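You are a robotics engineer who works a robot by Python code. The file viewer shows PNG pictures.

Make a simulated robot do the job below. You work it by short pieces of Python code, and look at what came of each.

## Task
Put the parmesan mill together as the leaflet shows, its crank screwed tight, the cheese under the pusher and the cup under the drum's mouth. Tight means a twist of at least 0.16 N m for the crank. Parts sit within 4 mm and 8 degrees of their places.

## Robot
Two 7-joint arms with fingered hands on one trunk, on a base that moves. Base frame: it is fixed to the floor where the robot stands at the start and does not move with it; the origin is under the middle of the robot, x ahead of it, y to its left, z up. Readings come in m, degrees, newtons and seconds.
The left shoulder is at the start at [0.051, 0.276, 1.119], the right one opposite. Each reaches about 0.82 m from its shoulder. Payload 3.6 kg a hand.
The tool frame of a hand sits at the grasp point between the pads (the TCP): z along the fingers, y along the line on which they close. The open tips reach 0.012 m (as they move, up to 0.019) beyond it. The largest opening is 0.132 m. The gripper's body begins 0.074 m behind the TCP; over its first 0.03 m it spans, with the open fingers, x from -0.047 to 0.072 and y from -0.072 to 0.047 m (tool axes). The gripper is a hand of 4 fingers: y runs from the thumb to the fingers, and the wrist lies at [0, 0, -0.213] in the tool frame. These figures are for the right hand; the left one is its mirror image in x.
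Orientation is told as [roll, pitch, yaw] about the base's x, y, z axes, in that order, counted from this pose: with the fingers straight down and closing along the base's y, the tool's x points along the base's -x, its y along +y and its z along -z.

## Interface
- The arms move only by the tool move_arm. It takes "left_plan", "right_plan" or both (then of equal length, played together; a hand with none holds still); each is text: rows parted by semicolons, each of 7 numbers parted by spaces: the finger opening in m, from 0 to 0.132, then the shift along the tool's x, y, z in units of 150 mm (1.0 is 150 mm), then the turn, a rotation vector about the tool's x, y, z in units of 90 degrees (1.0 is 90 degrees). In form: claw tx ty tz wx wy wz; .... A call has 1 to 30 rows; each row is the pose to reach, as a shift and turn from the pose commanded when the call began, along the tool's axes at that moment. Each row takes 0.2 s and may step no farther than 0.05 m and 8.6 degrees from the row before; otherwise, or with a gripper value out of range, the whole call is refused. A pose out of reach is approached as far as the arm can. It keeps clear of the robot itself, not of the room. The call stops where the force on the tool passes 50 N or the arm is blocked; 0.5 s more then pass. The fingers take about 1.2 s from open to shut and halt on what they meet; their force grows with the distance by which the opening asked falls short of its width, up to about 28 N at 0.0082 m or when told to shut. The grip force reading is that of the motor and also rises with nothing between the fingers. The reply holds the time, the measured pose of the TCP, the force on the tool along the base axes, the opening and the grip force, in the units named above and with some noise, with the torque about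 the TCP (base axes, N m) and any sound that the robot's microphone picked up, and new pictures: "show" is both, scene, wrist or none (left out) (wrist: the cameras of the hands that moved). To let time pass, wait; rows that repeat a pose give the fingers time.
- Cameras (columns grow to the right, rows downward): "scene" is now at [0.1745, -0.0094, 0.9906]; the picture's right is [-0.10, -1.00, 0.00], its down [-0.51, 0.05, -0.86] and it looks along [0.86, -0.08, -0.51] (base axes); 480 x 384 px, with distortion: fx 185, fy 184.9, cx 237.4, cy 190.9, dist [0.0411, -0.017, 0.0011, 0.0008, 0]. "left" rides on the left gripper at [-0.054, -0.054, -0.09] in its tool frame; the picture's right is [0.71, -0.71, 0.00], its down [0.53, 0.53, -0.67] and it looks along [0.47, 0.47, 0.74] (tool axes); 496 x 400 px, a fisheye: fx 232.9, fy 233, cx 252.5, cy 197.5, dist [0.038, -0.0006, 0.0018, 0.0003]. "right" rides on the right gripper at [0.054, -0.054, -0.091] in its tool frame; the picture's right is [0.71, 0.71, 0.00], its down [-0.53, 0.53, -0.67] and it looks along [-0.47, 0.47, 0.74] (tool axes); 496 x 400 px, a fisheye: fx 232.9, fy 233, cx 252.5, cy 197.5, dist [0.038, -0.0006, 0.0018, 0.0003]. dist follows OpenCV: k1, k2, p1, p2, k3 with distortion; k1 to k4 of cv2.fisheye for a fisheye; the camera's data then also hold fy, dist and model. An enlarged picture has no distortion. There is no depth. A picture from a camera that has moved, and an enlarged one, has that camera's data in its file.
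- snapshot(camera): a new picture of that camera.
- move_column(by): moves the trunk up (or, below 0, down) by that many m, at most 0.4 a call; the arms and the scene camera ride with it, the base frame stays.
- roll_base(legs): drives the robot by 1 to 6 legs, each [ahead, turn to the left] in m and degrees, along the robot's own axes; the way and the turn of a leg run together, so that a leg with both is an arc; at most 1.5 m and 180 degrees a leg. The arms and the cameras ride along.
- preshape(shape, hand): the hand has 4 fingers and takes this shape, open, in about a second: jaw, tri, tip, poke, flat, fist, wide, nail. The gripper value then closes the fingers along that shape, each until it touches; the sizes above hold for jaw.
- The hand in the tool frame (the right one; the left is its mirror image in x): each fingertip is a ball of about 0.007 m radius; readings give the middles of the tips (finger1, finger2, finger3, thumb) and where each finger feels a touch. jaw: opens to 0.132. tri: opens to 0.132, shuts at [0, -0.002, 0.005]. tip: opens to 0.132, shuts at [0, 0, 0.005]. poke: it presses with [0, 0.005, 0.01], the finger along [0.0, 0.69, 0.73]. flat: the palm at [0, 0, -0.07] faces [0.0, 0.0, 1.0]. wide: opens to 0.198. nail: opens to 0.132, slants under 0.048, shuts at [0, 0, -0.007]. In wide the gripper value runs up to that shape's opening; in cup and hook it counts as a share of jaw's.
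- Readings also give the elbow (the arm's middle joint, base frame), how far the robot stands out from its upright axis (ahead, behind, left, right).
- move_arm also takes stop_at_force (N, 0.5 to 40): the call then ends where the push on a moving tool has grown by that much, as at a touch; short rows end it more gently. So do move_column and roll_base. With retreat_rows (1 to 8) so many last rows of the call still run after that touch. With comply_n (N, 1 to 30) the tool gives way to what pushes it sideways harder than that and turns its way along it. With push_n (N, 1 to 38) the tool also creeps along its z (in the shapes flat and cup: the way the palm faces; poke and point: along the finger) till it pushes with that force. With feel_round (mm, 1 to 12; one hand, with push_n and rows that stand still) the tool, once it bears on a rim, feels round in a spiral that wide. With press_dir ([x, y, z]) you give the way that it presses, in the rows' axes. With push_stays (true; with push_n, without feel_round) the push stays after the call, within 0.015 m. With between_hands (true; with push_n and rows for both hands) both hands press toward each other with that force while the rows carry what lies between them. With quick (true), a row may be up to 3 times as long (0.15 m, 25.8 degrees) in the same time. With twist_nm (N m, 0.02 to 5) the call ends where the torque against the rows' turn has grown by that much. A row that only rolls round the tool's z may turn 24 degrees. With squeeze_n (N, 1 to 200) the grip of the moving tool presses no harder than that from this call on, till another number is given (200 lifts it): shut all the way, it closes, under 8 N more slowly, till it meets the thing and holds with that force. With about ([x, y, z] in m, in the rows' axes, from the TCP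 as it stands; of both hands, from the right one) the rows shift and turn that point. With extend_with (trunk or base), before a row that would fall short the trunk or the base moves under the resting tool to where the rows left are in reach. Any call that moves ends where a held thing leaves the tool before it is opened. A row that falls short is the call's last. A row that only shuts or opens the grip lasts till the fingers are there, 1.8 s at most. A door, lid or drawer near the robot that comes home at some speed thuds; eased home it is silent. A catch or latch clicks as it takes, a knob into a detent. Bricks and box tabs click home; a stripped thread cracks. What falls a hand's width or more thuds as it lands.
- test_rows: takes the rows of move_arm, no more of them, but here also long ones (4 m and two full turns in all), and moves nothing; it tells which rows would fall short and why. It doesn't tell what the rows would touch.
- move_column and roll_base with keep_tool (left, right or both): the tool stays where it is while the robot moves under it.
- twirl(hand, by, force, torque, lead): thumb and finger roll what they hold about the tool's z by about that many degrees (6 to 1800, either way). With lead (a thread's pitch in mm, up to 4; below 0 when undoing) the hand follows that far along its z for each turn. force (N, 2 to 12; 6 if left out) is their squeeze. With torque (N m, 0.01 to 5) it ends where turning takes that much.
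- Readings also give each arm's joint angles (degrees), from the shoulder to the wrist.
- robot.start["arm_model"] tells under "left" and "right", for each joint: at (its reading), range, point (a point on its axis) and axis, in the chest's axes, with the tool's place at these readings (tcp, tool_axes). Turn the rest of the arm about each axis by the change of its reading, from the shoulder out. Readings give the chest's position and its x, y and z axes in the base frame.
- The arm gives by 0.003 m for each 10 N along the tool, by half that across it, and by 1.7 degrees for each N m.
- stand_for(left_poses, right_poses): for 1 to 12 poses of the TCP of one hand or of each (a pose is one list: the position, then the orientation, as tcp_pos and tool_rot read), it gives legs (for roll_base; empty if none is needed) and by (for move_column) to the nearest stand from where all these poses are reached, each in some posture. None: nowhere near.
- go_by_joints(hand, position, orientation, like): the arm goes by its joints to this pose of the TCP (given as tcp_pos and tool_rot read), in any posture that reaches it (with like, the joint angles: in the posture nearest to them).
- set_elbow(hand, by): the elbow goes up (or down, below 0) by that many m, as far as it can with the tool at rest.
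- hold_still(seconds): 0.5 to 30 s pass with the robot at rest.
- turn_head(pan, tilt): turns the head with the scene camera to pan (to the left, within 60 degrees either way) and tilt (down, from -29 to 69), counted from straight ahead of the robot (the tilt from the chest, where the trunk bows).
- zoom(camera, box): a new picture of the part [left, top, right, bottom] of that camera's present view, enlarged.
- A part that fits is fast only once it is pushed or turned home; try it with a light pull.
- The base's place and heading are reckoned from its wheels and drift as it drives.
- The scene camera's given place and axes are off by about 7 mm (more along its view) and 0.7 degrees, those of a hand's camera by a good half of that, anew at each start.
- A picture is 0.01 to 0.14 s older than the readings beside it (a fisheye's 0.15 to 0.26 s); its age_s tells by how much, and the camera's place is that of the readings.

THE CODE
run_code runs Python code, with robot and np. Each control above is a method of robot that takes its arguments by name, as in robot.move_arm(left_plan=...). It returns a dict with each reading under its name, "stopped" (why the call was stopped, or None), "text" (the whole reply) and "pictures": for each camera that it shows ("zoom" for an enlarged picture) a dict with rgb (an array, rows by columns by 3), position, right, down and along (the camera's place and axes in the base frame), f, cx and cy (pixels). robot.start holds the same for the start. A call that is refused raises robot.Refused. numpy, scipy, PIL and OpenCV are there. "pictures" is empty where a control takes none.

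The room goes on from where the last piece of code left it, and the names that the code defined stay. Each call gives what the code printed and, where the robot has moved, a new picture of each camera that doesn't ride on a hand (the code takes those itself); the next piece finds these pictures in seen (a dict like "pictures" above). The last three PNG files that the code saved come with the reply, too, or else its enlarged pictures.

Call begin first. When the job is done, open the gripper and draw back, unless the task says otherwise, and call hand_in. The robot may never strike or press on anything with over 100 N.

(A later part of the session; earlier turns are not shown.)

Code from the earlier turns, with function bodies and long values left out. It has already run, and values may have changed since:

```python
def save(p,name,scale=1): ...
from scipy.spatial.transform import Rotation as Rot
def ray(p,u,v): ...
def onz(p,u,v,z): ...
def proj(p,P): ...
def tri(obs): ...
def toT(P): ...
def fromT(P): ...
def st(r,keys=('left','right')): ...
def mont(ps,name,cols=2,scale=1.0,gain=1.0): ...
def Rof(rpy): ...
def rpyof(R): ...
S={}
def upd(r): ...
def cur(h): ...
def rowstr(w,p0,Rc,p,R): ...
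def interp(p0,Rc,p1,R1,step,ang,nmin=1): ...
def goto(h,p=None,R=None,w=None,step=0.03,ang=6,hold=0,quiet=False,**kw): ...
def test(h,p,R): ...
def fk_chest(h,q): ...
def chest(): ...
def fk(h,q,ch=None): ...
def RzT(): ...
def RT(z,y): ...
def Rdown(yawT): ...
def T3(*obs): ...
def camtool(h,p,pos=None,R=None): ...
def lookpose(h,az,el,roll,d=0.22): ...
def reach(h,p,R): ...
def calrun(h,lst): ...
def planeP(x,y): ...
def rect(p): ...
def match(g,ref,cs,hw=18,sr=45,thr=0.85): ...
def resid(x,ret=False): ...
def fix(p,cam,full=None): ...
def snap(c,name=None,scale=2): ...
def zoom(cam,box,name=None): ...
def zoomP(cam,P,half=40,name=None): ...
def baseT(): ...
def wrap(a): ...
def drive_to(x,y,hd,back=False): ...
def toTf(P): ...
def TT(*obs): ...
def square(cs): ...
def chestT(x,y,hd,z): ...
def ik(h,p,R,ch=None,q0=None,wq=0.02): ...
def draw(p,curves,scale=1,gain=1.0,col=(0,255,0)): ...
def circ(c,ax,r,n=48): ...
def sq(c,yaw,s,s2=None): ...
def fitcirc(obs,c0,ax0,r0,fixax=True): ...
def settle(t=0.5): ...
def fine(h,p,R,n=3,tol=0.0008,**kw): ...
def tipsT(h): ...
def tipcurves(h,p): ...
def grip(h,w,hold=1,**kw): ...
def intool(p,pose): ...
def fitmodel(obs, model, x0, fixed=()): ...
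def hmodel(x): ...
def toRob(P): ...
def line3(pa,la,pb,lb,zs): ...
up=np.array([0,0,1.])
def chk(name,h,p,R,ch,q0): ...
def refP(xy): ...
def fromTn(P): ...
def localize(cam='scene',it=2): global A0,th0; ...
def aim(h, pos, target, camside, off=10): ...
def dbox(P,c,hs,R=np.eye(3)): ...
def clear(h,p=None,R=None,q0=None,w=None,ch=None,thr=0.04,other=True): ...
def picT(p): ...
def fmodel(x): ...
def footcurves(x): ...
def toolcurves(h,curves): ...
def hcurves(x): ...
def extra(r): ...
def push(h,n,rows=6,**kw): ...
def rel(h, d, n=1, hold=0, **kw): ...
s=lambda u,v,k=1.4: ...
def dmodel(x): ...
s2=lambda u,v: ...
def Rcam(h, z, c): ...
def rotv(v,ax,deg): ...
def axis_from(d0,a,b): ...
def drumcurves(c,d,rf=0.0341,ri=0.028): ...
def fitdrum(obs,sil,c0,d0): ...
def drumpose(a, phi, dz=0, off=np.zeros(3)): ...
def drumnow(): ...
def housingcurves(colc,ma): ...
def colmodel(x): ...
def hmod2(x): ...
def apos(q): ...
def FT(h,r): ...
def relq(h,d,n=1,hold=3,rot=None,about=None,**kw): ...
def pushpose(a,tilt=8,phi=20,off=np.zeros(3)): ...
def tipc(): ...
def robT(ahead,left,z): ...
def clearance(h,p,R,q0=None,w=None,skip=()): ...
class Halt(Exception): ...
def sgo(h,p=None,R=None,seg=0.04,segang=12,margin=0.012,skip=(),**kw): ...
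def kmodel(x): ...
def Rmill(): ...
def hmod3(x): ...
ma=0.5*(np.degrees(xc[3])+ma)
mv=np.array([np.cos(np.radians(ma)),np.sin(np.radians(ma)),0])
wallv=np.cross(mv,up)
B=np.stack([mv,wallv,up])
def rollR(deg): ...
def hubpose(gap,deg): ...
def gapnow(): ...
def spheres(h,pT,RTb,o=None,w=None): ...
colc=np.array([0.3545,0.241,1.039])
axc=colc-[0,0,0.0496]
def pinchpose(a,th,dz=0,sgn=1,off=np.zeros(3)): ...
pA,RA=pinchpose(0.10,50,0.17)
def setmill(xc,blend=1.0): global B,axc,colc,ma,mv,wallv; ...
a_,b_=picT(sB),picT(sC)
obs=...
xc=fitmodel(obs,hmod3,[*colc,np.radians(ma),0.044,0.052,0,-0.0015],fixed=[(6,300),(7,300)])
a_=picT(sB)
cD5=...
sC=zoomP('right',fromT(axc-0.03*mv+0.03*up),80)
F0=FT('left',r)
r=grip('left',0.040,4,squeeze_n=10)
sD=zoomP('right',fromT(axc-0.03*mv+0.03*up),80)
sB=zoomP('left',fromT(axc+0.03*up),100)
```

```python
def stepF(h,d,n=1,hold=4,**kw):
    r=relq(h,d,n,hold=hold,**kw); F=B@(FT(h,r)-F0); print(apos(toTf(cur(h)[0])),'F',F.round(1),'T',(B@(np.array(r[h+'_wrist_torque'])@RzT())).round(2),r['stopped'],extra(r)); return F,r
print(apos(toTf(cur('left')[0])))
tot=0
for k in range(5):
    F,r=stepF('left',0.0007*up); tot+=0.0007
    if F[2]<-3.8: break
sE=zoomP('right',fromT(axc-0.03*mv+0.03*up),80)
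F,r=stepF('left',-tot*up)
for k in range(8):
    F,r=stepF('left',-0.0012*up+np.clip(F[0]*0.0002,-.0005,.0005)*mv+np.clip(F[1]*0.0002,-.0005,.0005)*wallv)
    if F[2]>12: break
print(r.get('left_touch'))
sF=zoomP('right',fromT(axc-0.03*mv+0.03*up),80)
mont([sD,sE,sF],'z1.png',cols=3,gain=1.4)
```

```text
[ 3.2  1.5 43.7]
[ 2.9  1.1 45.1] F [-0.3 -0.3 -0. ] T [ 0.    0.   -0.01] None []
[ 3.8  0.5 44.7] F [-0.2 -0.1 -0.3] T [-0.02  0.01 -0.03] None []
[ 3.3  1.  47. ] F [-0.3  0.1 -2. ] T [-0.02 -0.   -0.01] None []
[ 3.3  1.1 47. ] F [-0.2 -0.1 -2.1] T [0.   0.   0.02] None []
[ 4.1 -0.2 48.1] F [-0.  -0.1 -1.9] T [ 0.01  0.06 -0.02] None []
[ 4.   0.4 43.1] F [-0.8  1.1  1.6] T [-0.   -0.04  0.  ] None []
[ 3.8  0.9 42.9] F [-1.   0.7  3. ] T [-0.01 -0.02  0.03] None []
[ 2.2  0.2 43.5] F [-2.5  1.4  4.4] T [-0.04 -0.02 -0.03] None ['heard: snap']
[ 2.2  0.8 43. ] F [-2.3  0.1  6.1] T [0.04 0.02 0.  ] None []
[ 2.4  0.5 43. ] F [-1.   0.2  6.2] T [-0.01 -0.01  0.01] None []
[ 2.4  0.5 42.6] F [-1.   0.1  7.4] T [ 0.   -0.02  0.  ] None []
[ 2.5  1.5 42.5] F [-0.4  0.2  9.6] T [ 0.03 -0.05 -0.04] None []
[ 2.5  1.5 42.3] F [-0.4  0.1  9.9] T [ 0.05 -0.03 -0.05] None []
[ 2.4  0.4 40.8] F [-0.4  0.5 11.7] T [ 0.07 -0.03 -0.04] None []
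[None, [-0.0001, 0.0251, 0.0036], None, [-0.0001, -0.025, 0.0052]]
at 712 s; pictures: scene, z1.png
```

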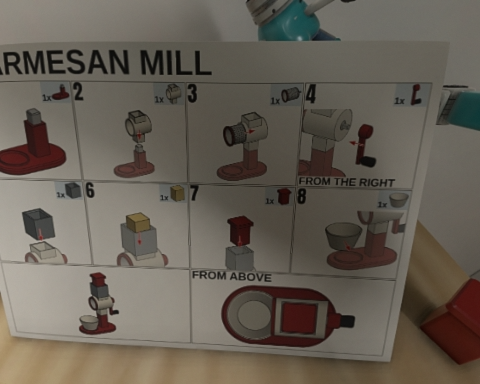

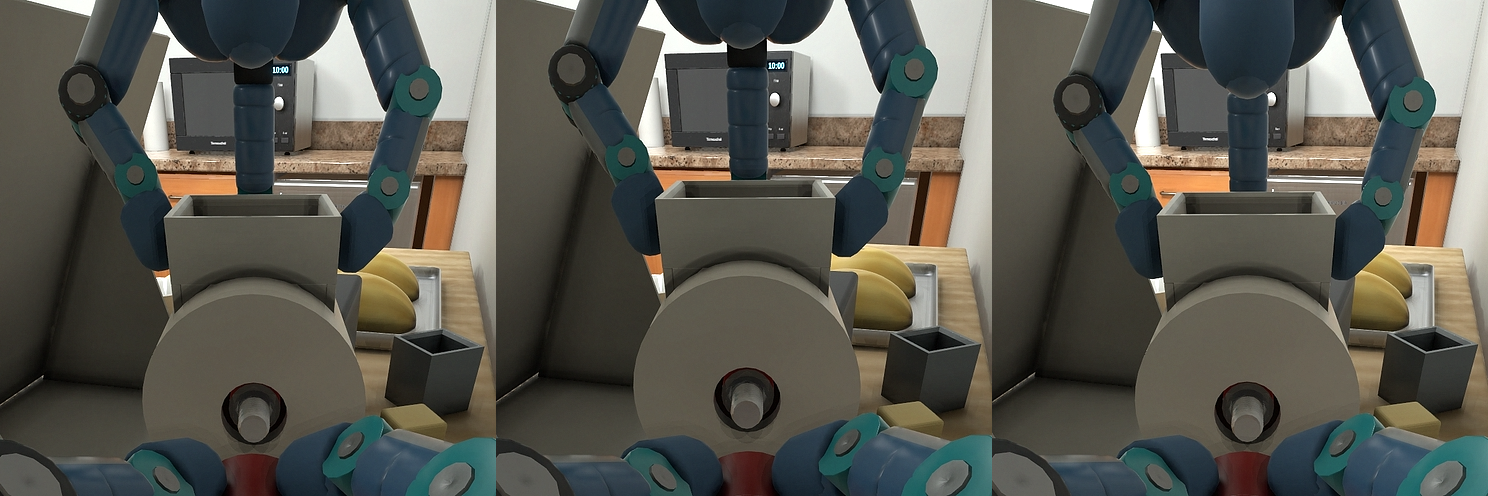

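```python
print(S['left_fingertips'])
for k in range(12):
    d=0.0015 if F[2]>3 else 0.0006
    F,r=stepF('left',d*up+np.clip(F[0]*0.0002,-.0005,.0005)*mv+np.clip(F[1]*0.0002,-.0005,.0005)*wallv)
    if F[2]<-3.2: break
for k in range(4):
    if F[2]>-1: break
    F,r=stepF('left',-0.0007*up)
print(S['left_fingertips'])
grip('left',0.056,2); grip('left',0.075,2)
sgo('left',*pinchpose(0.03,50,0.09),seg=0.02,skip=('mill',))
```

```text
[[-0.0758, 0.0007, 0.0035], [0.0002, 0.0292, 0.0041], [0.0751, -0.0008, 0.0041], [-0.0002, -0.0286, 0.0043]]
[ 2.4  0.4 40.8] F [-0.6  0.5 10. ] T [ 0.04 -0.02 -0.01] None []
[ 2.3  0.5 40.9] F [ 0.2 -1.2  7.1] T [ 0.01 -0.    0.02] None []
[ 2.2  0.4 41. ] F [ 1.1 -0.4  5.3] T [-0.01  0.03  0.01] None []
[ 2.4  0.3 41.2] F [0.1 0.3 3.5] T [ 0.   -0.03 -0.01] None []
[ 2.6  1.1 41.4] F [-0.1  0.  -1. ] T [-0.04  0.03  0.01] None []
[ 2.6  1.1 41.5] F [ 0.1 -0.4 -1.5] T [-0.03 -0.02  0.01] None []
[ 2.5  1.1 41.7] F [ 0.4 -0.6 -2.2] T [-0.01  0.    0.  ] None []
[ 1.4 -1.  43.2] F [ 0.3  0.3 -5.4] T [-0.07  0.06  0.04] None []
[ 1.3 -0.9 43.2] F [ 1.2 -0.3 -5. ] T [-0.04  0.03  0.  ] None []
[ 1.4 -0.8 42.8] F [ 0.8 -0.7 -2.3] T [-0.   -0.01 -0.02] None []
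[ 2.4  0.9 42.7] F [ 0.3 -0.6 -0.4] T [-0.08 -0.01  0.  ] None []
[[-0.0758, 0.0007, 0.0035], [-0.0002, 0.0286, 0.0049], [0.0751, -0.0008, 0.0041], [-0.0002, -0.0286, 0.0043]]
left w 0.0549 gf 0.1 F [0.1, -0.4, 0.2] None [[-0.0952, -0.0007, -0.0077], [-0.0001, 0.0337, 0.0049], [0.0919, 0.0004, -0.0062], [0.0007, -0.0357, 0.0049]] ['right_touch: [[0.0138, 0.0013, 0.0044], [0.0004, 0.0141, 0.0033], [-0.0137, 0.0002, 0.0038], [-0.0008, -0.0127, 0.0044]]']
left w 0.0748 gf 0.1 F [0.3, -0.2, 0.6] None [[-0.0952, -0.0007, -0.0077], [-0.0002, 0.0442, 0.0049], [0.0919, 0.0004, -0.0062], [0.0, -0.0437, 0.005]] ['right_touch: [[0.0142, 0.0011, 0.0036], [0.0008, 0.0141, 0.0035], [-0.0134, 0.0005, 0.0043], [-0.0008, -0.0128, 0.0036]]']
left [  92.   10.  -75.   58.  -69.   52. -123.] e 0.0 elbow [0.108 0.61  1.256] ['mill:finger 34']
at 734 s; pictures: scene
```

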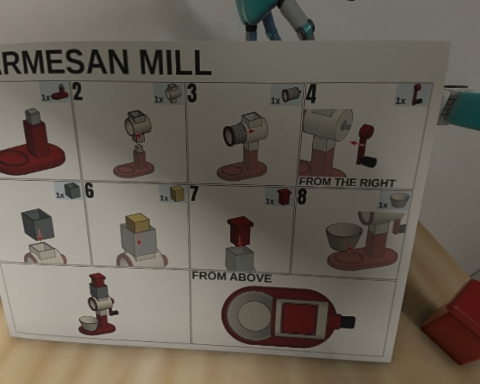

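```python
sgo('left',*pinchpose(0.075,38,0.06),w=0.088,seg=0.02,margin=0.008)
sgo('left',*pinchpose(0.070,38,0.02),seg=0.02,margin=0.004); settle(1)
sB=zoomP('left',fromT(axc+0.03*mv+0.01*up),105); sC=zoomP('right',fromT(axc-0.03*mv+0.02*up),80)
mont([sB,sC],'z1.png',scale=1.4,gain=1.4)
mont([draw(z,housingcurves(colc,ma)+[circ(axc+0.0515*mv-0.0015*up,mv,0.0341),circ(axc+0.046*mv-0.0015*up,mv,0.0341)]+tipcurves('left',z),gain=1.4) for z in(sB,sC)],'z2.png')
```

```text
left [  79.   21.  -72.   72.  -69.   42. -130.] e 0.0 elbow [0.091 0.685 1.202] ['leaf:fore 30', 'mill:finger 33']
Traceback (most recent call last):
  File "code112", line 3, in <module>
    sgo('left',*pinchpose(0.070,38,0.02),seg=0.02,margin=0.004); settle(1)
    ~~~^^^^^^^^^^^^^^^^^^^^^^^^^^^^^^^^^^^^^^^^^^^^^^^^^^^^^^^^
  File "code91", line 18, in sgo
    if d<margin or e>3: raise Halt(f'{h}: predicted {n} {d*1000:.0f} mm, ik err {e:.1f} at {toT(a)} elbow {el.round(3)}')
                        ^^^^^^^^^^^^^^^^^^^^^^^^^^^^^^^^^^^^^^^^^^^^^^^^^^^^^^^^^^^^^^^^^^^^^^^^^^^^^^^^^^^^^^^^^^^^^^^^^
Halt: left: predicted leaf:fore -1 mm, ik err 0.0 at [0.338 0.313 1.012] elbow [0.089 0.674 1.177]
at 738 s; pictures: scene
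```

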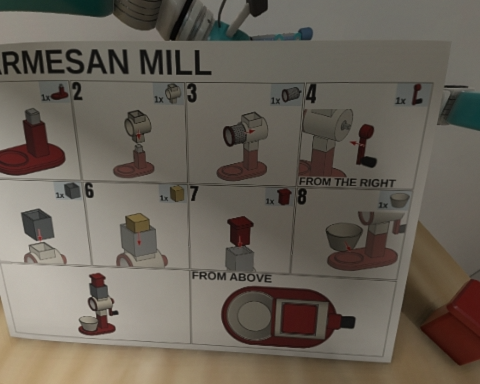

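```python
r=upd(robot.set_elbow(hand='left',by=0.12)); print(r['stopped']); clear('left',thr=0.1)
for th in (38,44):
    for a,dz in((0.07,0.02),(0.05,0),(0.042,0)): clear('left',*pinchpose(a,th,dz),thr=0.07,other=False)
```

```text
None
left [  98.   18. -109.   68.   -4.   26. -170.] e 0.0 elbow [0.102 0.644 1.288] ['leaf:fore 51', 'strut:finger 83', 'box:spread 50', 'mill:finger 20']
left [  97.   17. -109.   67.   -4.   25. -171.] e 0.0 elbow [0.103 0.643 1.278] ['leaf:fore 40', 'box:spread 47', 'mill:finger 21']
left [  94.   12. -109.   61.   -5.   26. -171.] e 0.0 elbow [0.106 0.622 1.257] ['leaf:fore 25', 'box:spread 60', 'mill:finger 8']
left [  94.   11. -109.   60.   -4.   26. -171.] e 0.0 elbow [0.106 0.613 1.256] ['leaf:fore 25', 'box:spread 68', 'mill:finger 7']
left [ 102.   14. -114.   66.   -4.   27. -165.] e 0.0 elbow [0.104 0.62  1.301] ['leaf:fore 58', 'box:spread 44', 'mill:finger 21']
left [  99.   10. -114.   60.   -4.   28. -165.] e 0.0 elbow [0.106 0.6   1.279] ['leaf:fore 43', 'box:spread 59', 'mill:finger 8']
left [  99.    8. -114.   58.   -4.   28. -165.] e 0.0 elbow [0.106 0.592 1.277] ['leaf:fore 43', 'box:spread 67', 'mill:finger 7']
at 740 s; pictures: scene
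```

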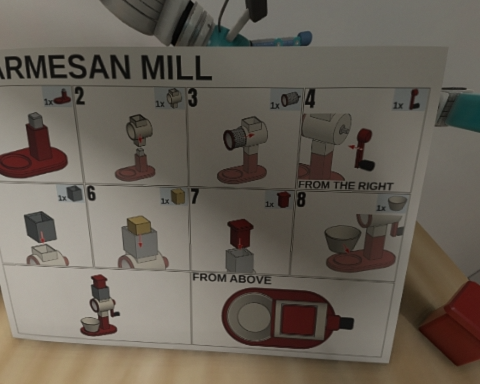

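```python
sgo('left',*pinchpose(0.085,42,0.15),seg=0.03)
p,R=cur('left')
for d in (60,120,180): sgo('left',p,R@Rot.from_euler('z',d,degrees=True).as_matrix(),segang=30,ang=8)
sgo('left',*pinchpose(0.08,41,0.08,-1),seg=0.03)
r=upd(robot.set_elbow(hand='left',by=0.08)); clear('left',thr=0.07)
sgo('left',*pinchpose(0.070,41,0.015,-1),seg=0.022,margin=0.008); settle(1); clear('left',thr=0.07)
sB=zoomP('left',fromT(axc+0.03*mv+0.01*up),105); sC=zoomP('right',fromT(axc-0.03*mv+0.02*up),80)
mont([sB,sC],'z1.png',scale=1.4,gain=1.4)
mont([draw(z,housingcurves(colc,ma)+[circ(axc+0.0515*mv-0.0015*up,mv,0.0341),circ(axc+0.046*mv-0.0015*up,mv,0.0341)]+tipcurves('left',z),gain=1.4) for z in(sB,sC)],'z2.png')
```

```text
left [ 110.   26. -105.   74.  -16.   34. -149.] e 0.0 elbow [0.082 0.661 1.371] []
Traceback (most recent call last):
  File "code114", line 4, in <module>
    for d in (60,120,180): sgo('left',p,R@Rot.from_euler('z',d,degrees=True).as_matrix(),segang=30,ang=8)
                           ~~~^^^^^^^^^^^^^^^^^^^^^^^^^^^^^^^^^^^^^^^^^^^^^^^^^^^^^^^^^^^^^^^^^^^^^^^^^^^
  File "code91", line 18, in sgo
    if d<margin or e>3: raise Halt(f'{h}: predicted {n} {d*1000:.0f} mm, ik err {e:.1f} at {toT(a)} elbow {el.round(3)}')
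                        ^^^^^^^^^^^^^^^^^^^^^^^^^^^^^^^^^^^^^^^^^^^^^^^^^^^^^^^^^^^^^^^^^^^^^^^^^^^^^^^^^^^^^^^^^^^^^^^^^
Halt: left: predicted leaf:fore 75 mm, ik err 11.6 at [0.332 0.329 1.145] elbow [0.092 0.683 1.21 ]
at 746 s; pictures: scene
```

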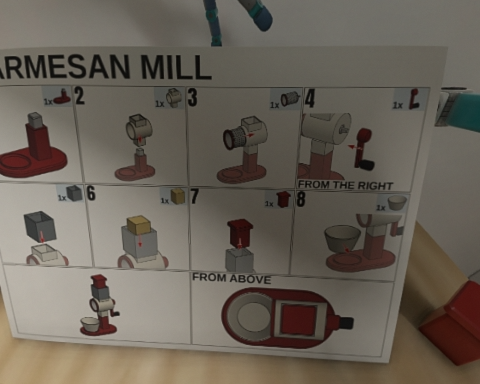

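```python
for d in (0,-60,-120,-180): sgo('left',p,R@Rot.from_euler('z',d,degrees=True).as_matrix(),segang=30,ang=8)
sgo('left',*pinchpose(0.08,41,0.08,-1),seg=0.03)
r=upd(robot.set_elbow(hand='left',by=0.10)); clear('left',thr=0.07)
sgo('left',*pinchpose(0.070,41,0.015,-1),seg=0.022,margin=0.008); settle(1); clear('left',thr=0.07)
sB=zoomP('left',fromT(axc+0.03*mv+0.01*up),105); sC=zoomP('right',fromT(axc-0.03*mv+0.02*up),80)
mont([sB,sC],'z1.png',scale=1.4,gain=1.4)
mont([draw(z,housingcurves(colc,ma)+[circ(axc+0.0515*mv-0.0015*up,mv,0.0341),circ(axc+0.046*mv-0.0015*up,mv,0.0341)]+tipcurves('left',z),gain=1.4) for z in(sB,sC)],'z2.png')
```

```text
left [ 105.   27.  -95.   74.  -32.   37. -139.] e 0.0 elbow [0.086 0.675 1.343] []
left [ 112.   26. -106.   74.  -15.   34.  -90.] e 0.0 elbow [0.08  0.659 1.373] []
left [ 118.   24. -117.   74.    7.   34.  -45.] e 0.0 elbow [0.075 0.636 1.397] []
left [ 124.   20. -128.   73.   28.   37.    2.] e 0.0 elbow [0.068 0.608 1.418] []
left [ 115.   17. -126.   73.   29.   31.   -5.] e 0.0 elbow [0.088 0.611 1.371] []
left [ 121.   11. -138.   73.   52.   36.  -18.] e 0.0 elbow [0.082 0.575 1.388] ['leaf:finger 69', 'box:spread 63', 'mill:finger 54']
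left [ 110.    9. -132.   67.   42.   30.  -17.] e 0.0 elbow [0.1   0.585 1.324] ['mill:finger 20']
left [ 110.    9. -132.   67.   42.   30.  -17.] e 0.0 elbow [0.1   0.585 1.324] ['leaf:fore 52', 'box:spread 44', 'mill:finger 20']
at 765 s; pictures: scene, z1.png, z2.png
```

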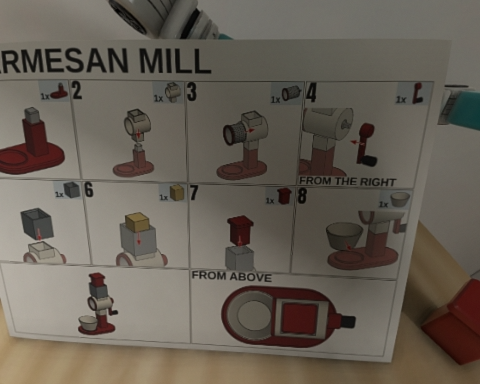

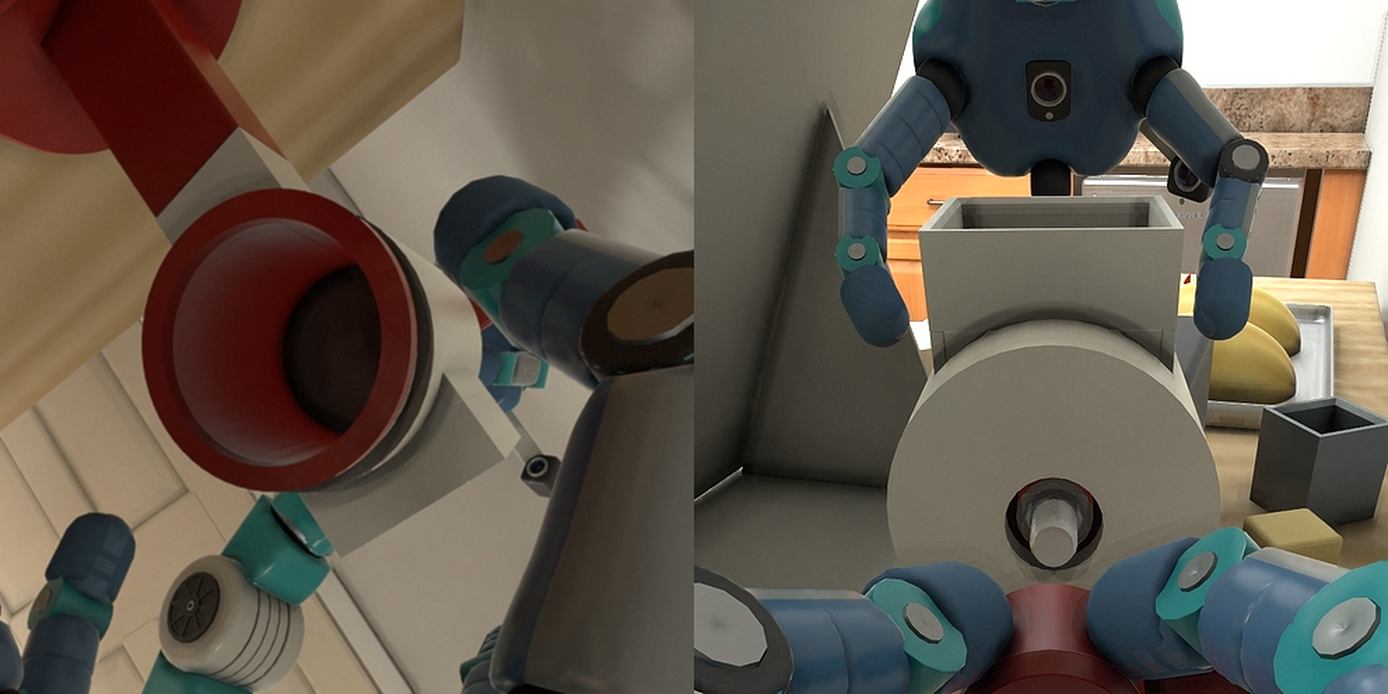

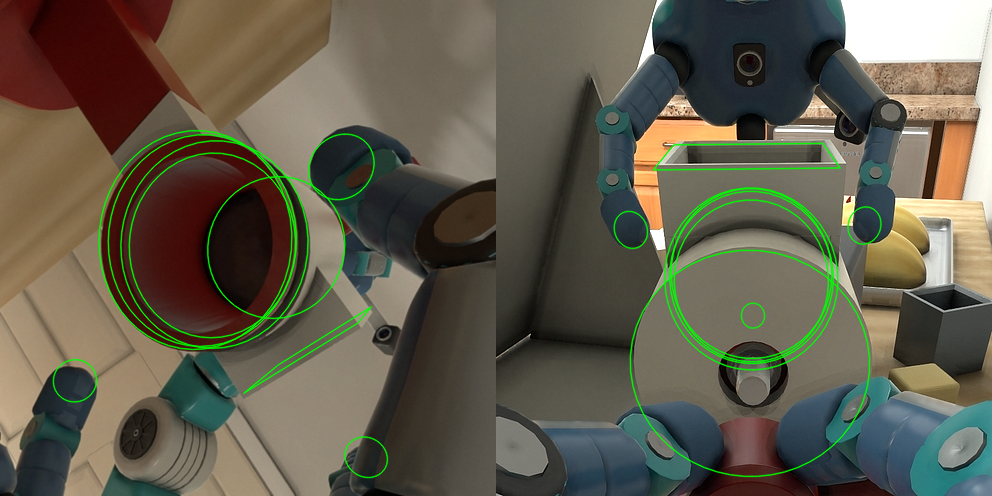

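```python
a_=picT(sB)
def flm(x): return {'m':circ(x[:3],mv,0.0341,96),'mi':circ(x[:3],mv,0.0274,96),'f':circ(x[:3]-0.0055*mv,mv,0.0341,96)}
xfl=fitmodel([(a_,'m',[s(*a) for a in[(142,350),(170,250),(265,188),(350,218),(398,345),(365,445),(270,492),(180,445)]]),(a_,'mi',[s(*a) for a in[(172,345),(275,217),(382,350),(275,466)]]),(a_,'f',[s(*a) for a in[(416,335),(398,270),(400,405)]])],flm,axc+0.0515*mv); print(apos(xfl))
off=(xfl-axc)-mv*((xfl-axc)@mv); aF=(xfl-axc)@mv
sgo('left',*pinchpose(aF+0.006,41,0.003,-1,off),w=0.082,seg=0.012,skip=('mill',))
fine('left',*pinchpose(aF-0.0015,41,0.0,-1,off),stop_at_force=2.5); clear('left',thr=0.06)
sB=zoomP('left',fromT(axc+0.04*mv),125); sC=zoomP('right',fromT(axc-0.03*mv+0.03*up),80)
mont([draw(z,list(flm(xfl).values())+tipcurves('left',z),gain=1.4,scale=1.4) for z in(sB,sC)],'z2.png')
print([apos(t) for t in tipsT('left')])
```

```text
x [0.3427 0.2886 0.9875] rms 0.92 max 2.06
[48.6 -1.  -1.2]
left [ 108.    5. -133.   61.   41.   32.  -15.] e 0.0 elbow [0.102 0.57  1.304] ['mill:finger 5']
left at [0.3431 0.2904 0.9908] err mm [ 1.  -0.4  0.1] deg [-0.02  0.06 -0.02] F [0.35, -0.01, 0.21]
left [ 107.    4. -133.   60.   41.   31.  -14.] e 0.0 elbow [0.102 0.564 1.301] ['leaf:fore 41', 'box:cam 47', 'mill:finger 4']
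[array([115.7,  -0.7, -63.3]), array([ 46.7, -47.3,  -1.1]), array([-6. ,  0. , 73.9]), array([46.1, 47.5, -0.3])]
at 771 s; pictures: scene, z2.png
```

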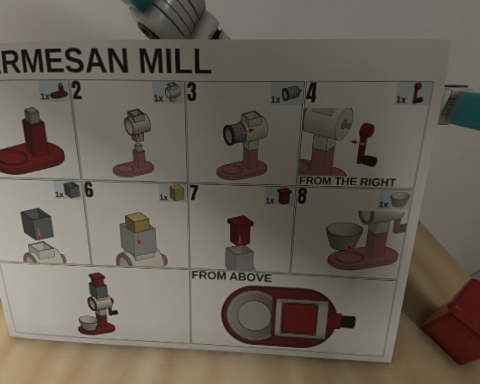

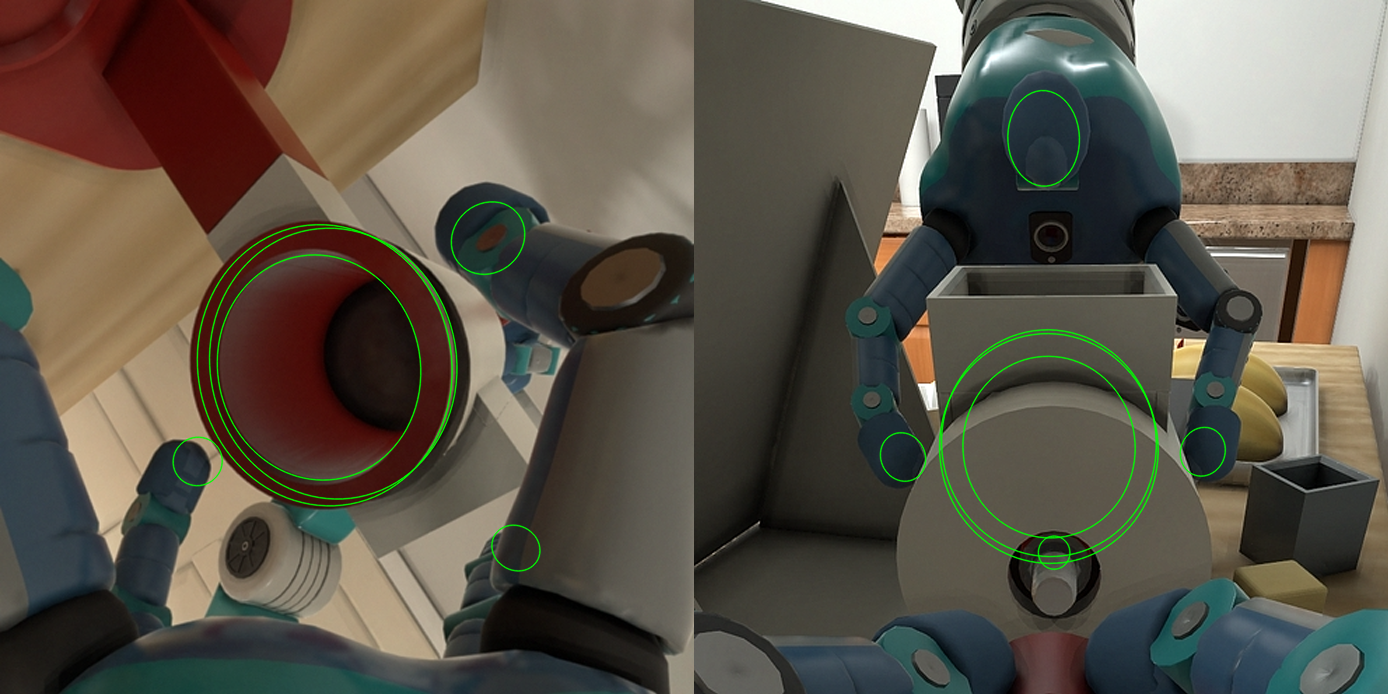

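```python
r=relq('left',0.002*mv-0.0005*wallv,1,hold=3); r=settle(1); F0=FT('left',r); print([apos(t) for t in tipsT('left')])
def touchA(h):
    p,R=cur(h); return [None if t is None else apos(toTf(p+R@np.array(t))) for t in (S.get(h+'_touch') or [])]
_upd=upd
def upd(r):
    for h in('left','right'):
        if h+'_tcp_pos' in r and h+'_touch' not in r: S.pop(h+'_touch',None)
    return _upd(r)
for w,n in ((0.073,4),(0.064,4),(0.060,9)):
    r=grip('left',w,4,squeeze_n=n); print((B@(FT('left',r)-F0)).round(1),touchA('left'),[apos(t) for t in tipsT('left')])
sB=zoomP('left',fromT(axc+0.04*mv),125); sC=zoomP('right',fromT(axc-0.03*mv+0.03*up),80)
mont([sB,sC],'z2.png',scale=1.4,gain=1.4)
```

```text
[array([118.1,  -2.2, -64.5]), array([ 49.1, -48.7,  -2.3]), array([-3.6, -1.4, 72.7]), array([48.6, 46.1, -1.5])]
left w 0.0736 gf 0.0 F [-0.1, 0.0, 0.0] None [[-0.0954, 0.0004, -0.0092], [0.0003, 0.0438, 0.0052], [0.0947, -0.0006, -0.008], [0.0003, -0.0429, 0.0046]] ['right_touch: [[0.0127, 0.0008, 0.0037], [0.0009, 0.0138, 0.0037], [-0.0145, -0.0005, 0.0047], [-0.0016, -0.0128, 0.0036]]']
[ 0.4 -0.3  0.1] [] [array([122.2,  -2.1, -65. ]), array([ 48.6, -45.4,  -2.2]), array([-3.4, -0.9, 77.7]), array([49. , 41.3, -1.9])]
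left w 0.0644 gf 1.3 F [1.3, -0.1, 0.5] None [[-0.0885, -0.0004, -0.0034], [0.0, 0.0375, 0.0048], [0.0882, 0.0002, -0.0032], [0.0002, -0.0397, 0.0057]] ['left_touch: [-, [0.0007, 0.0324, 0.005], -, [0.0011, -0.035, 0.0049]]', 'right_touch: [[0.0129, 0.0017, 0.0041], [0.0008, 0.0138, 0.0046], [-0.0136, -0.0002, 0.004], [-0.0012, -0.0125, 0.0041]]']
[ 0.4  0.3 -0.1] [None, array([ 48.8, -33.7,  -1.8]), None, array([48.6, 33.7, -1.5])] [array([113.6,  -0.9, -63.6]), array([ 49.4, -38.8,  -2.2]), array([-2.4, -1.4, 69.6]), array([48.6, 38.4, -2.7])]
left w 0.063 gf 8.9 F [0.2, -0.1, -0.4] None [[-0.0736, -0.0001, 0.004], [0.0, 0.0375, 0.0048], [0.0758, -0.0002, 0.0037], [0.0001, -0.0386, 0.0051]] ['left_touch: [-, [-0.0002, 0.0328, 0.0051], -, [0.0011, -0.0334, 0.0053]]', 'right_touch: [[0.0132, 0.0012, 0.0042], [0.0, 0.0138, 0.0039], [-0.0138, -0.0006, 0.0035], [-0.0016, -0.0131, 0.0042]]']
[0.5 0.7 0. ] [None, array([ 49.1, -34. ,  -2.6]), None, array([48.1, 32.2, -1.8])] [array([ 98.1,  -1.2, -57.3]), array([ 49.2, -38.7,  -2.3]), array([ 0.3, -1. , 55.6]), array([48.9, 37.4, -2.5])]
at 778 s; pictures: scene, z2.png
```

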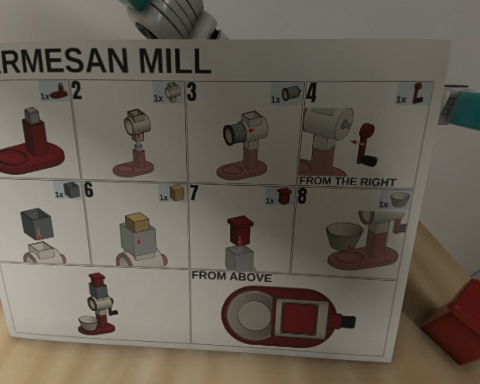

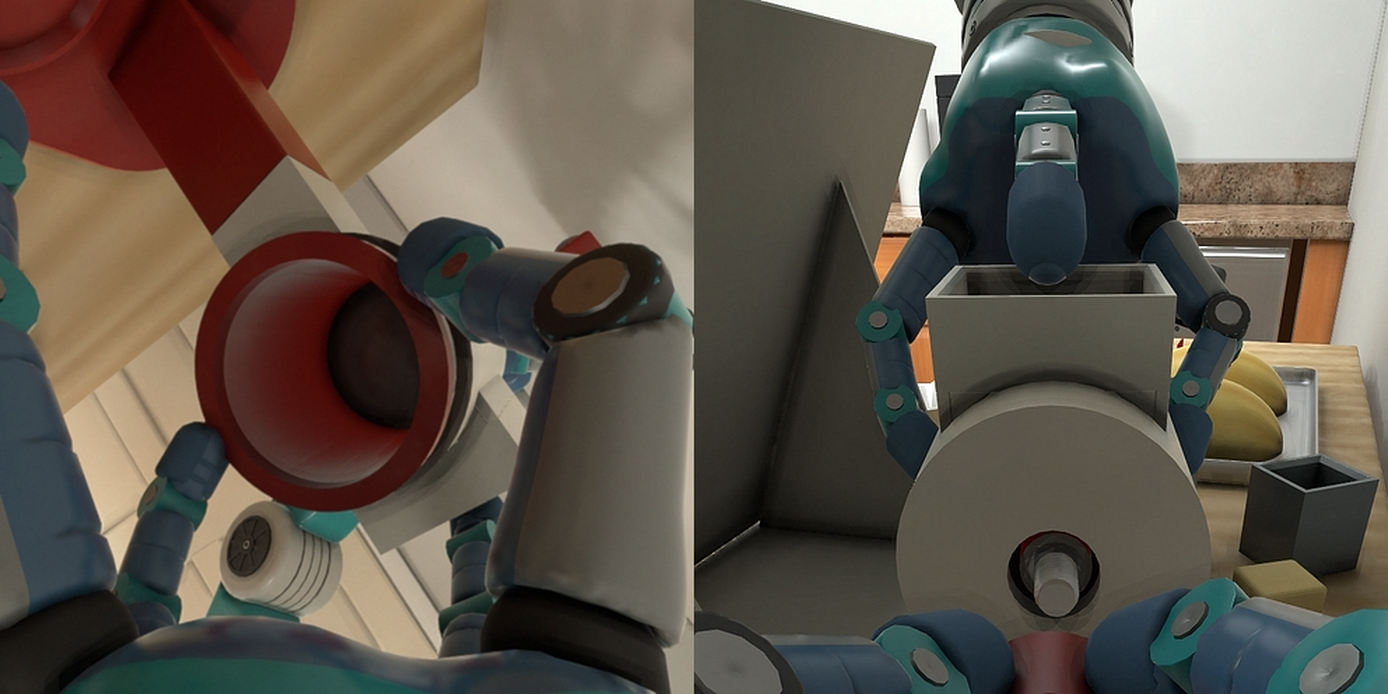

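```python
F,r=stepF('left',0.001*up)
for k in range(10):
    F,r=stepF('left',-(0.0015 if k<3 else 0.0008)*mv)
    if F[0]>1.3: break
print(touchA('left'),S['left_gripper_width']); clear('left',thr=0.05)
sB=zoomP('left',fromT(axc+0.04*mv),125); sC=zoomP('right',fromT(axc-0.05*mv),40)
mont([sB,sC],'z2.png',scale=1.4,gain=1.4)
```

```text
[52.4 -1.5  1.9] F [ 0.8 -0.2  0.2] T [ 0.01 -0.   -0.04] None []
[50.7 -1.3  2.4] F [ 0.7 -0.1  0. ] T [ 0.02  0.   -0.03] None []
[49.7 -0.7  1. ] F [ 0.7  0.  -0.2] T [ 0.03 -0.01  0.01] None []
[48.   0.6  4.2] F [ 0.6  0.9 -1.2] T [-0.01  0.01 -0.04] None []
[48.   0.5  4.2] F [ 0.8  1.4 -1.5] T [0.01 0.04 0.06] None []
[47.7 -1.3  2.8] F [ 1.3  2.2 -1.7] T [0.01 0.03 0.04] None []
[46.4 -1.8  3. ] F [ 2.   2.2 -0.9] T [-0.01 -0.01  0.01] None []
[None, array([ 43.1, -33.3,   0.5]), None, array([42. , 33.2,  0.3])] 0.0631
left [ 108.    4. -132.   60.   40.   31.  -14.] e 0.0 elbow [0.103 0.562 1.302] ['leaf:fore 42', 'box:cam 49', 'mill:finger -9']
at 789 s; pictures: scene, z2.png
```

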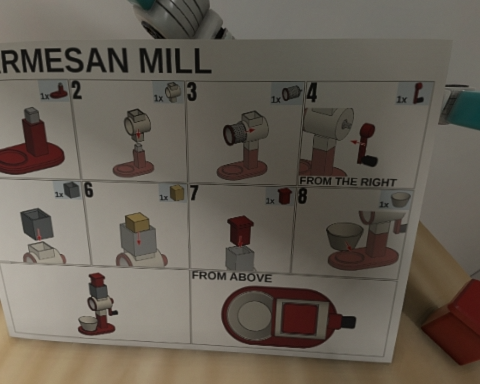

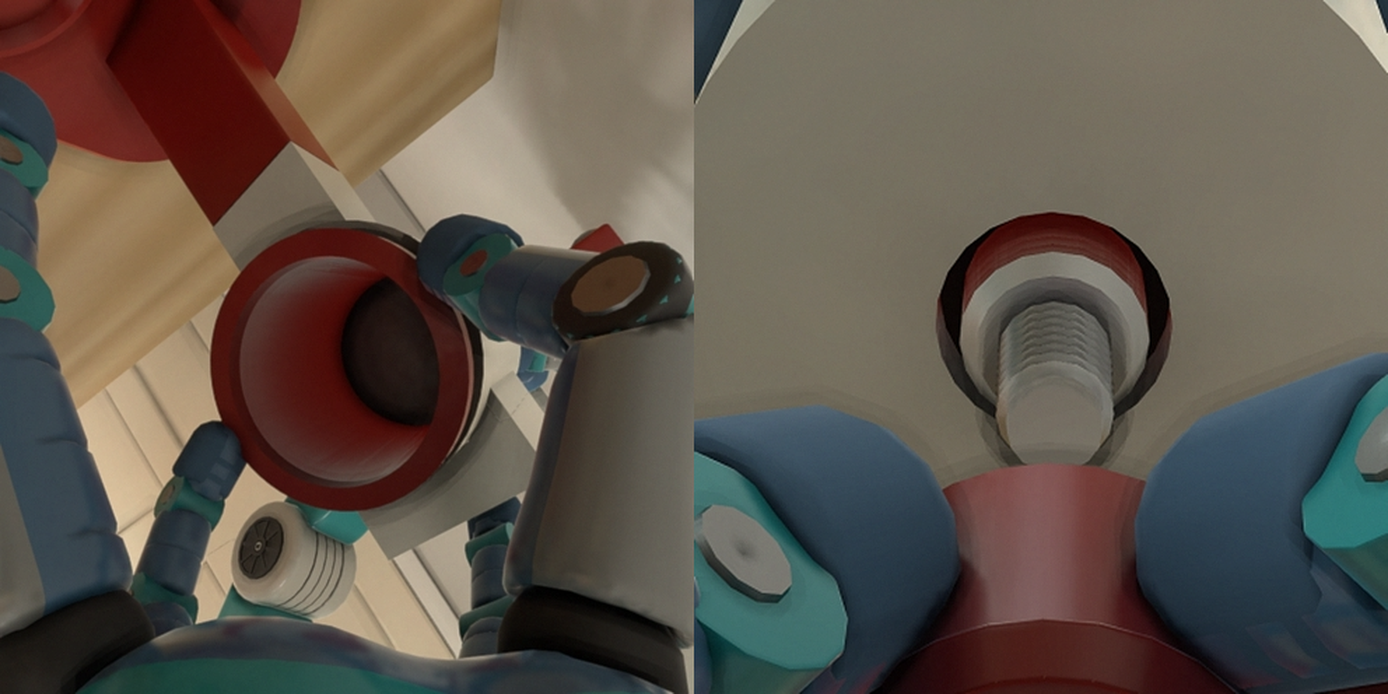

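```python
for k in range(4):
    F,r=stepF('left',np.clip(F[1]*0.0003,-.0007,.0007)*wallv+np.clip((F[2]+0.5)*0.0003,-.0007,.0007)*up)
    if abs(F[1])<0.8: break
F0L=F0.copy()
sC=zoomP('right',fromT(axc-0.05*mv),40)
pc=picT(sC); o,d=ray(pc,*s(1058-694,420)); t=((axc-0.0585*mv-o)@mv)/(d@mv); tipS=o+t*d; print('tip',apos(tipS))
sgo('right',*hubpose(0.016,180),seg=0.015,margin=0.0)
RV=[]
for deg in (270,180,90,0):
    goto('right',*hubpose(0.016,deg),ang=8,quiet=True); fine('right',*hubpose(0.016,deg),n=2); clear('right',thr=0.03)
    RV.append((deg,cur('right'),zoomP('right',fromT(tipS),45),gapnow()))
print([v[3] for v in RV])
mont([v[2] for v in RV],'z2.png',gain=1.5,scale=1.4)
```

```text
[44.9 -1.1  1.8] F [ 1.2 -0.1 -0.5] T [ 0.    0.01 -0.01] None []
tip [-58.5   1.5  -0.4]
right [ 31.  38.  -9.  50. 129. -96.  38.] e 0.0 elbow [ 0.137 -0.065  1.045] ['mill:finger 15']
right at [0.379  0.1537 0.9878] err mm [ 0.3  0.  -0.6] deg [ 0.31 -0.   -0.25] F [-0.13, 0.48, -0.44]
right [ 35.  43. -22.  48. 138. -94. 124.] e 0.0 elbow [ 0.15  -0.075  1.067] ['mill:finger 16']
right at [0.3792 0.1527 0.9869] err mm [ 0.7 -1.  -1.3] deg [0.05 0.11 0.02] F [0.15, 0.17, -0.53]
right [ 32.  37.  -8.  49. 128. -97.  38.] e 0.0 elbow [ 0.14  -0.061  1.046] ['mill:finger 17']
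right at [0.3811 0.1541 0.9889] err mm [2.4 0.5 0.8] deg [-0.1   0.01  0.04] F [-0.13, 0.05, 0.0]
right [  35.   32.    2.   43.  119. -105.  -52.] e 0.0 elbow [ 0.15  -0.036  1.045] ['mill:finger 16']
right at [0.3797 0.1539 0.987 ] err mm [ 0.9  0.1 -1.2] deg [-0.3   0.02  0.07] F [0.09, -0.15, -0.31]
right [  36.   30.    7.   42.  111. -108. -142.] e 0.0 elbow [ 0.156 -0.027  1.046] ['mill:finger 16']
[array([-16. ,   0.4,  -0.5]), array([-17.1,   0.4,  -1.3]), array([-16.1,   2.4,   0.8]), array([-16.1,   0.8,  -1.3])]
at 815 s; pictures: scene, z2.png
```

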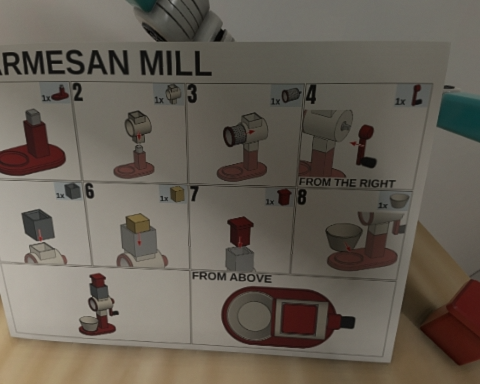

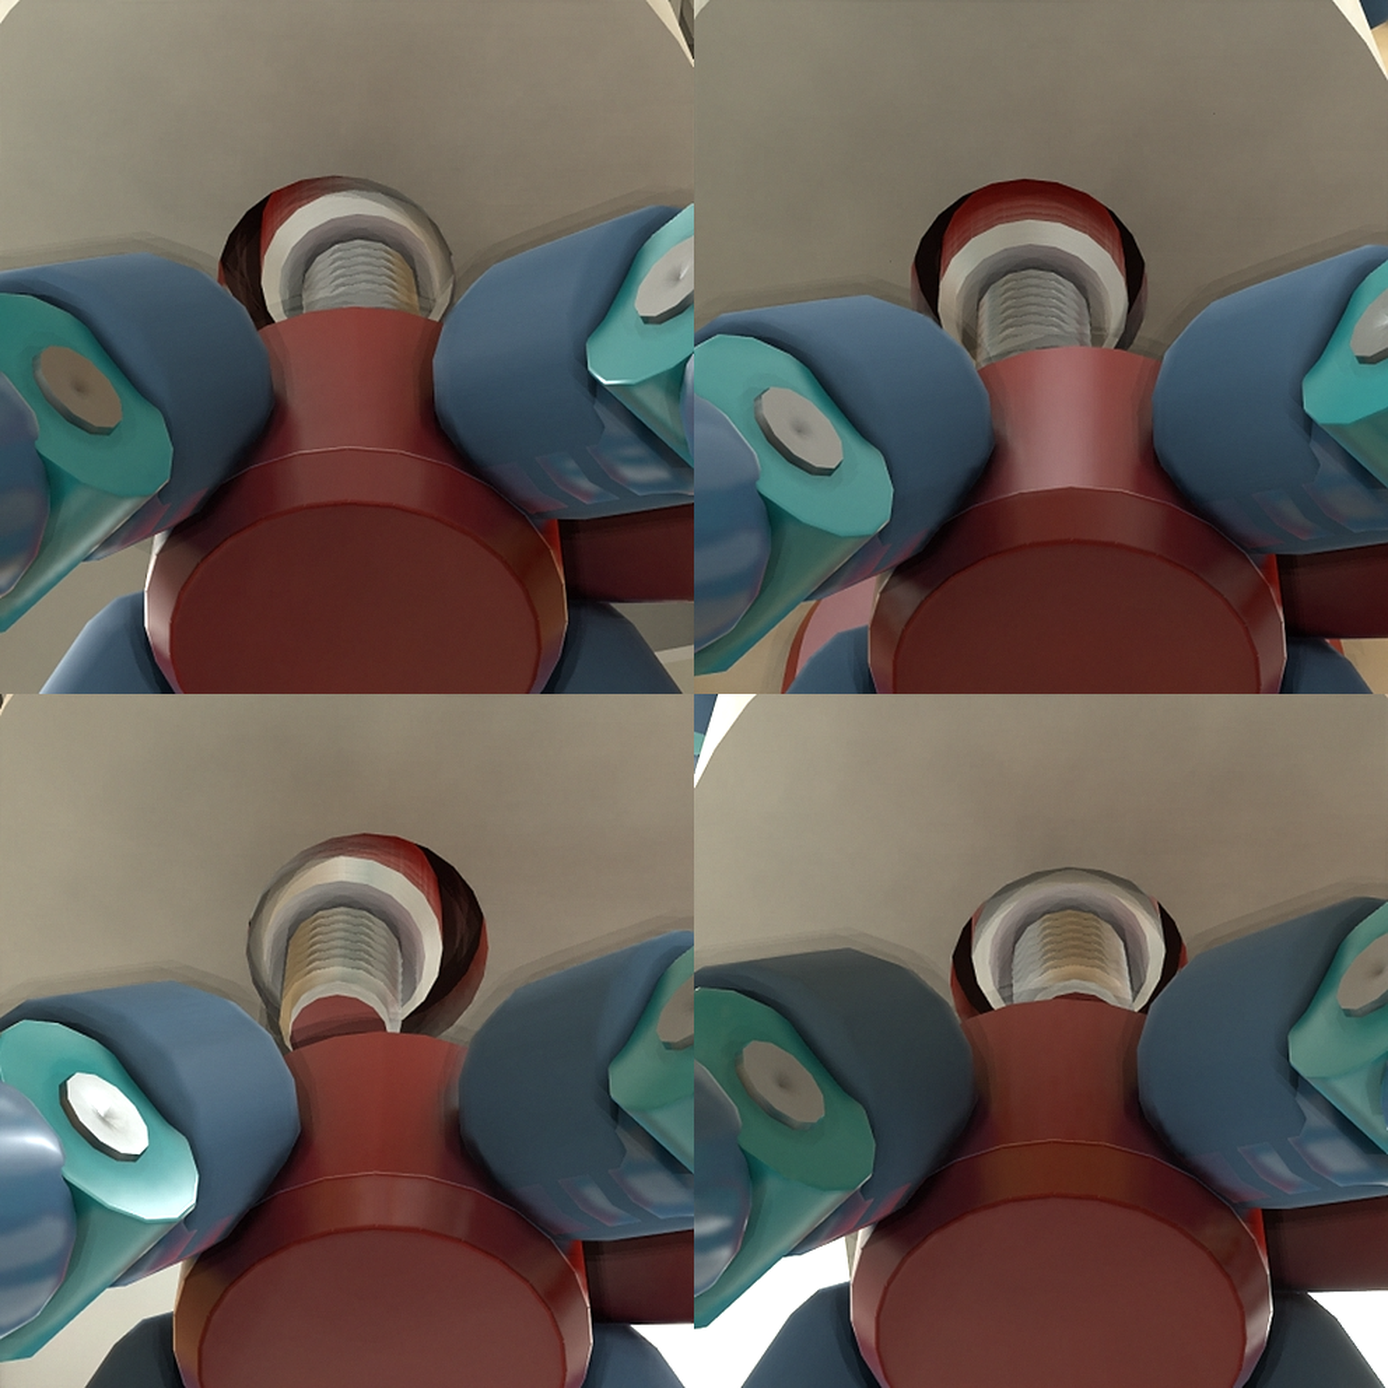

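```python
tipS=tipS-0.0017*wallv-0.0017*up
goto('right',*hubpose(0.008,-18),ang=6,step=0.004,quiet=True)
fine('right',*hubpose(0.003,-18),stop_at_force=2,tol=0.0007); print(S['right_joint angles'])
r=settle(1); F0R=FT('right',r); print(gapnow(),(B@(FT('left',r)-F0L)).round(1))
def both(r): 
    FR=B@(FT('right',r)-F0R); FL=B@(FT('left',r)-F0L)
    print(gapnow(),'FR',FR.round(1),'FL',FL.round(1),'TR',round(float(mv@(np.array(r['right_wrist_torque'])@RzT())),2),'TL',round(float(mv@(np.array(r['left_wrist_torque'])@RzT())),2),'q7',S['right_joint angles'][6],r['stopped'],extra(r)); return FR,FL
for k in range(9):
    g=gapnow()
    r=relq('right',0.0012*mv-np.clip(g[1]*0.0004,-.0005,.0005)*wallv-np.clip(g[2]*0.0004,-.0005,.0005)*up,1,hold=4); FR,FL=both(r)
    if FR[0]<-1.8 or r['stopped']: break
sC=zoomP('right',fromT(tipS),60); sB=zoomP('left',fromT(axc+0.04*mv),125)
mont([sB,sC],'z2.png',scale=1.4,gain=1.4)
```

```text
right at [0.3748 0.1672 0.9848] err mm [ 0.7  1.3 -1.8] deg [0.06 0.52 0.15] F [0.04, 0.08, -0.26]
[34.5, 28.4, 8.3, 46.3, 109.6, -106.9, -156.7]
[-2.   0.8 -1.8] [ 1.6  0.8 -0.9]
[0.1 0.9 0.2] FR [-0.2  0.3 -0.1] FL [ 1.5  0.6 -0.9] TR -0.03 TL 0.0 q7 -156.1 None []
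[0.1 0.9 0.2] FR [ 0.1  0.6 -0.1] FL [ 1.2  0.4 -1.2] TR 0.01 TL 0.03 q7 -156.1 None []
[1.5 0.1 1.7] FR [-0.1  0.2 -0.2] FL [ 1.2  0.6 -1.4] TR -0.04 TL 0.02 q7 -155.9 None []
[3.1 0.8 0.1] FR [-0.1  0.5  0. ] FL [ 1.   0.5 -1.3] TR -0.02 TL -0.01 q7 -156.1 None []
[ 3.2  0.1 -0.5] FR [-0.2  1.3  0.9] FL [ 1.1  0.3 -1.1] TR -0.02 TL 0.02 q7 -155.7 None []
[ 5.4 -0.8 -0.2] FR [-0.5  1.2  0.6] FL [ 1.2  0.5 -1.2] TR 0.0 TL -0.04 q7 -155.6 None []
[ 5.7 -0.6 -0.2] FR [-0.8  2.5  2. ] FL [ 1.1  0.5 -1.1] TR -0.0 TL 0.02 q7 -155.5 None []
[ 7.1 -0.2 -0.9] FR [-0.8  2.5  1.4] FL [ 1.1  0.5 -1.2] TR -0.02 TL 0.01 q7 -155.2 None []
[ 9.1  0.4 -0.4] FR [-1.2  1.  -0.1] FL [ 1.2  0.2 -1.5] TR -0.04 TL 0.01 q7 -155.1 None []
at 836 s; pictures: scene, z2.png
```

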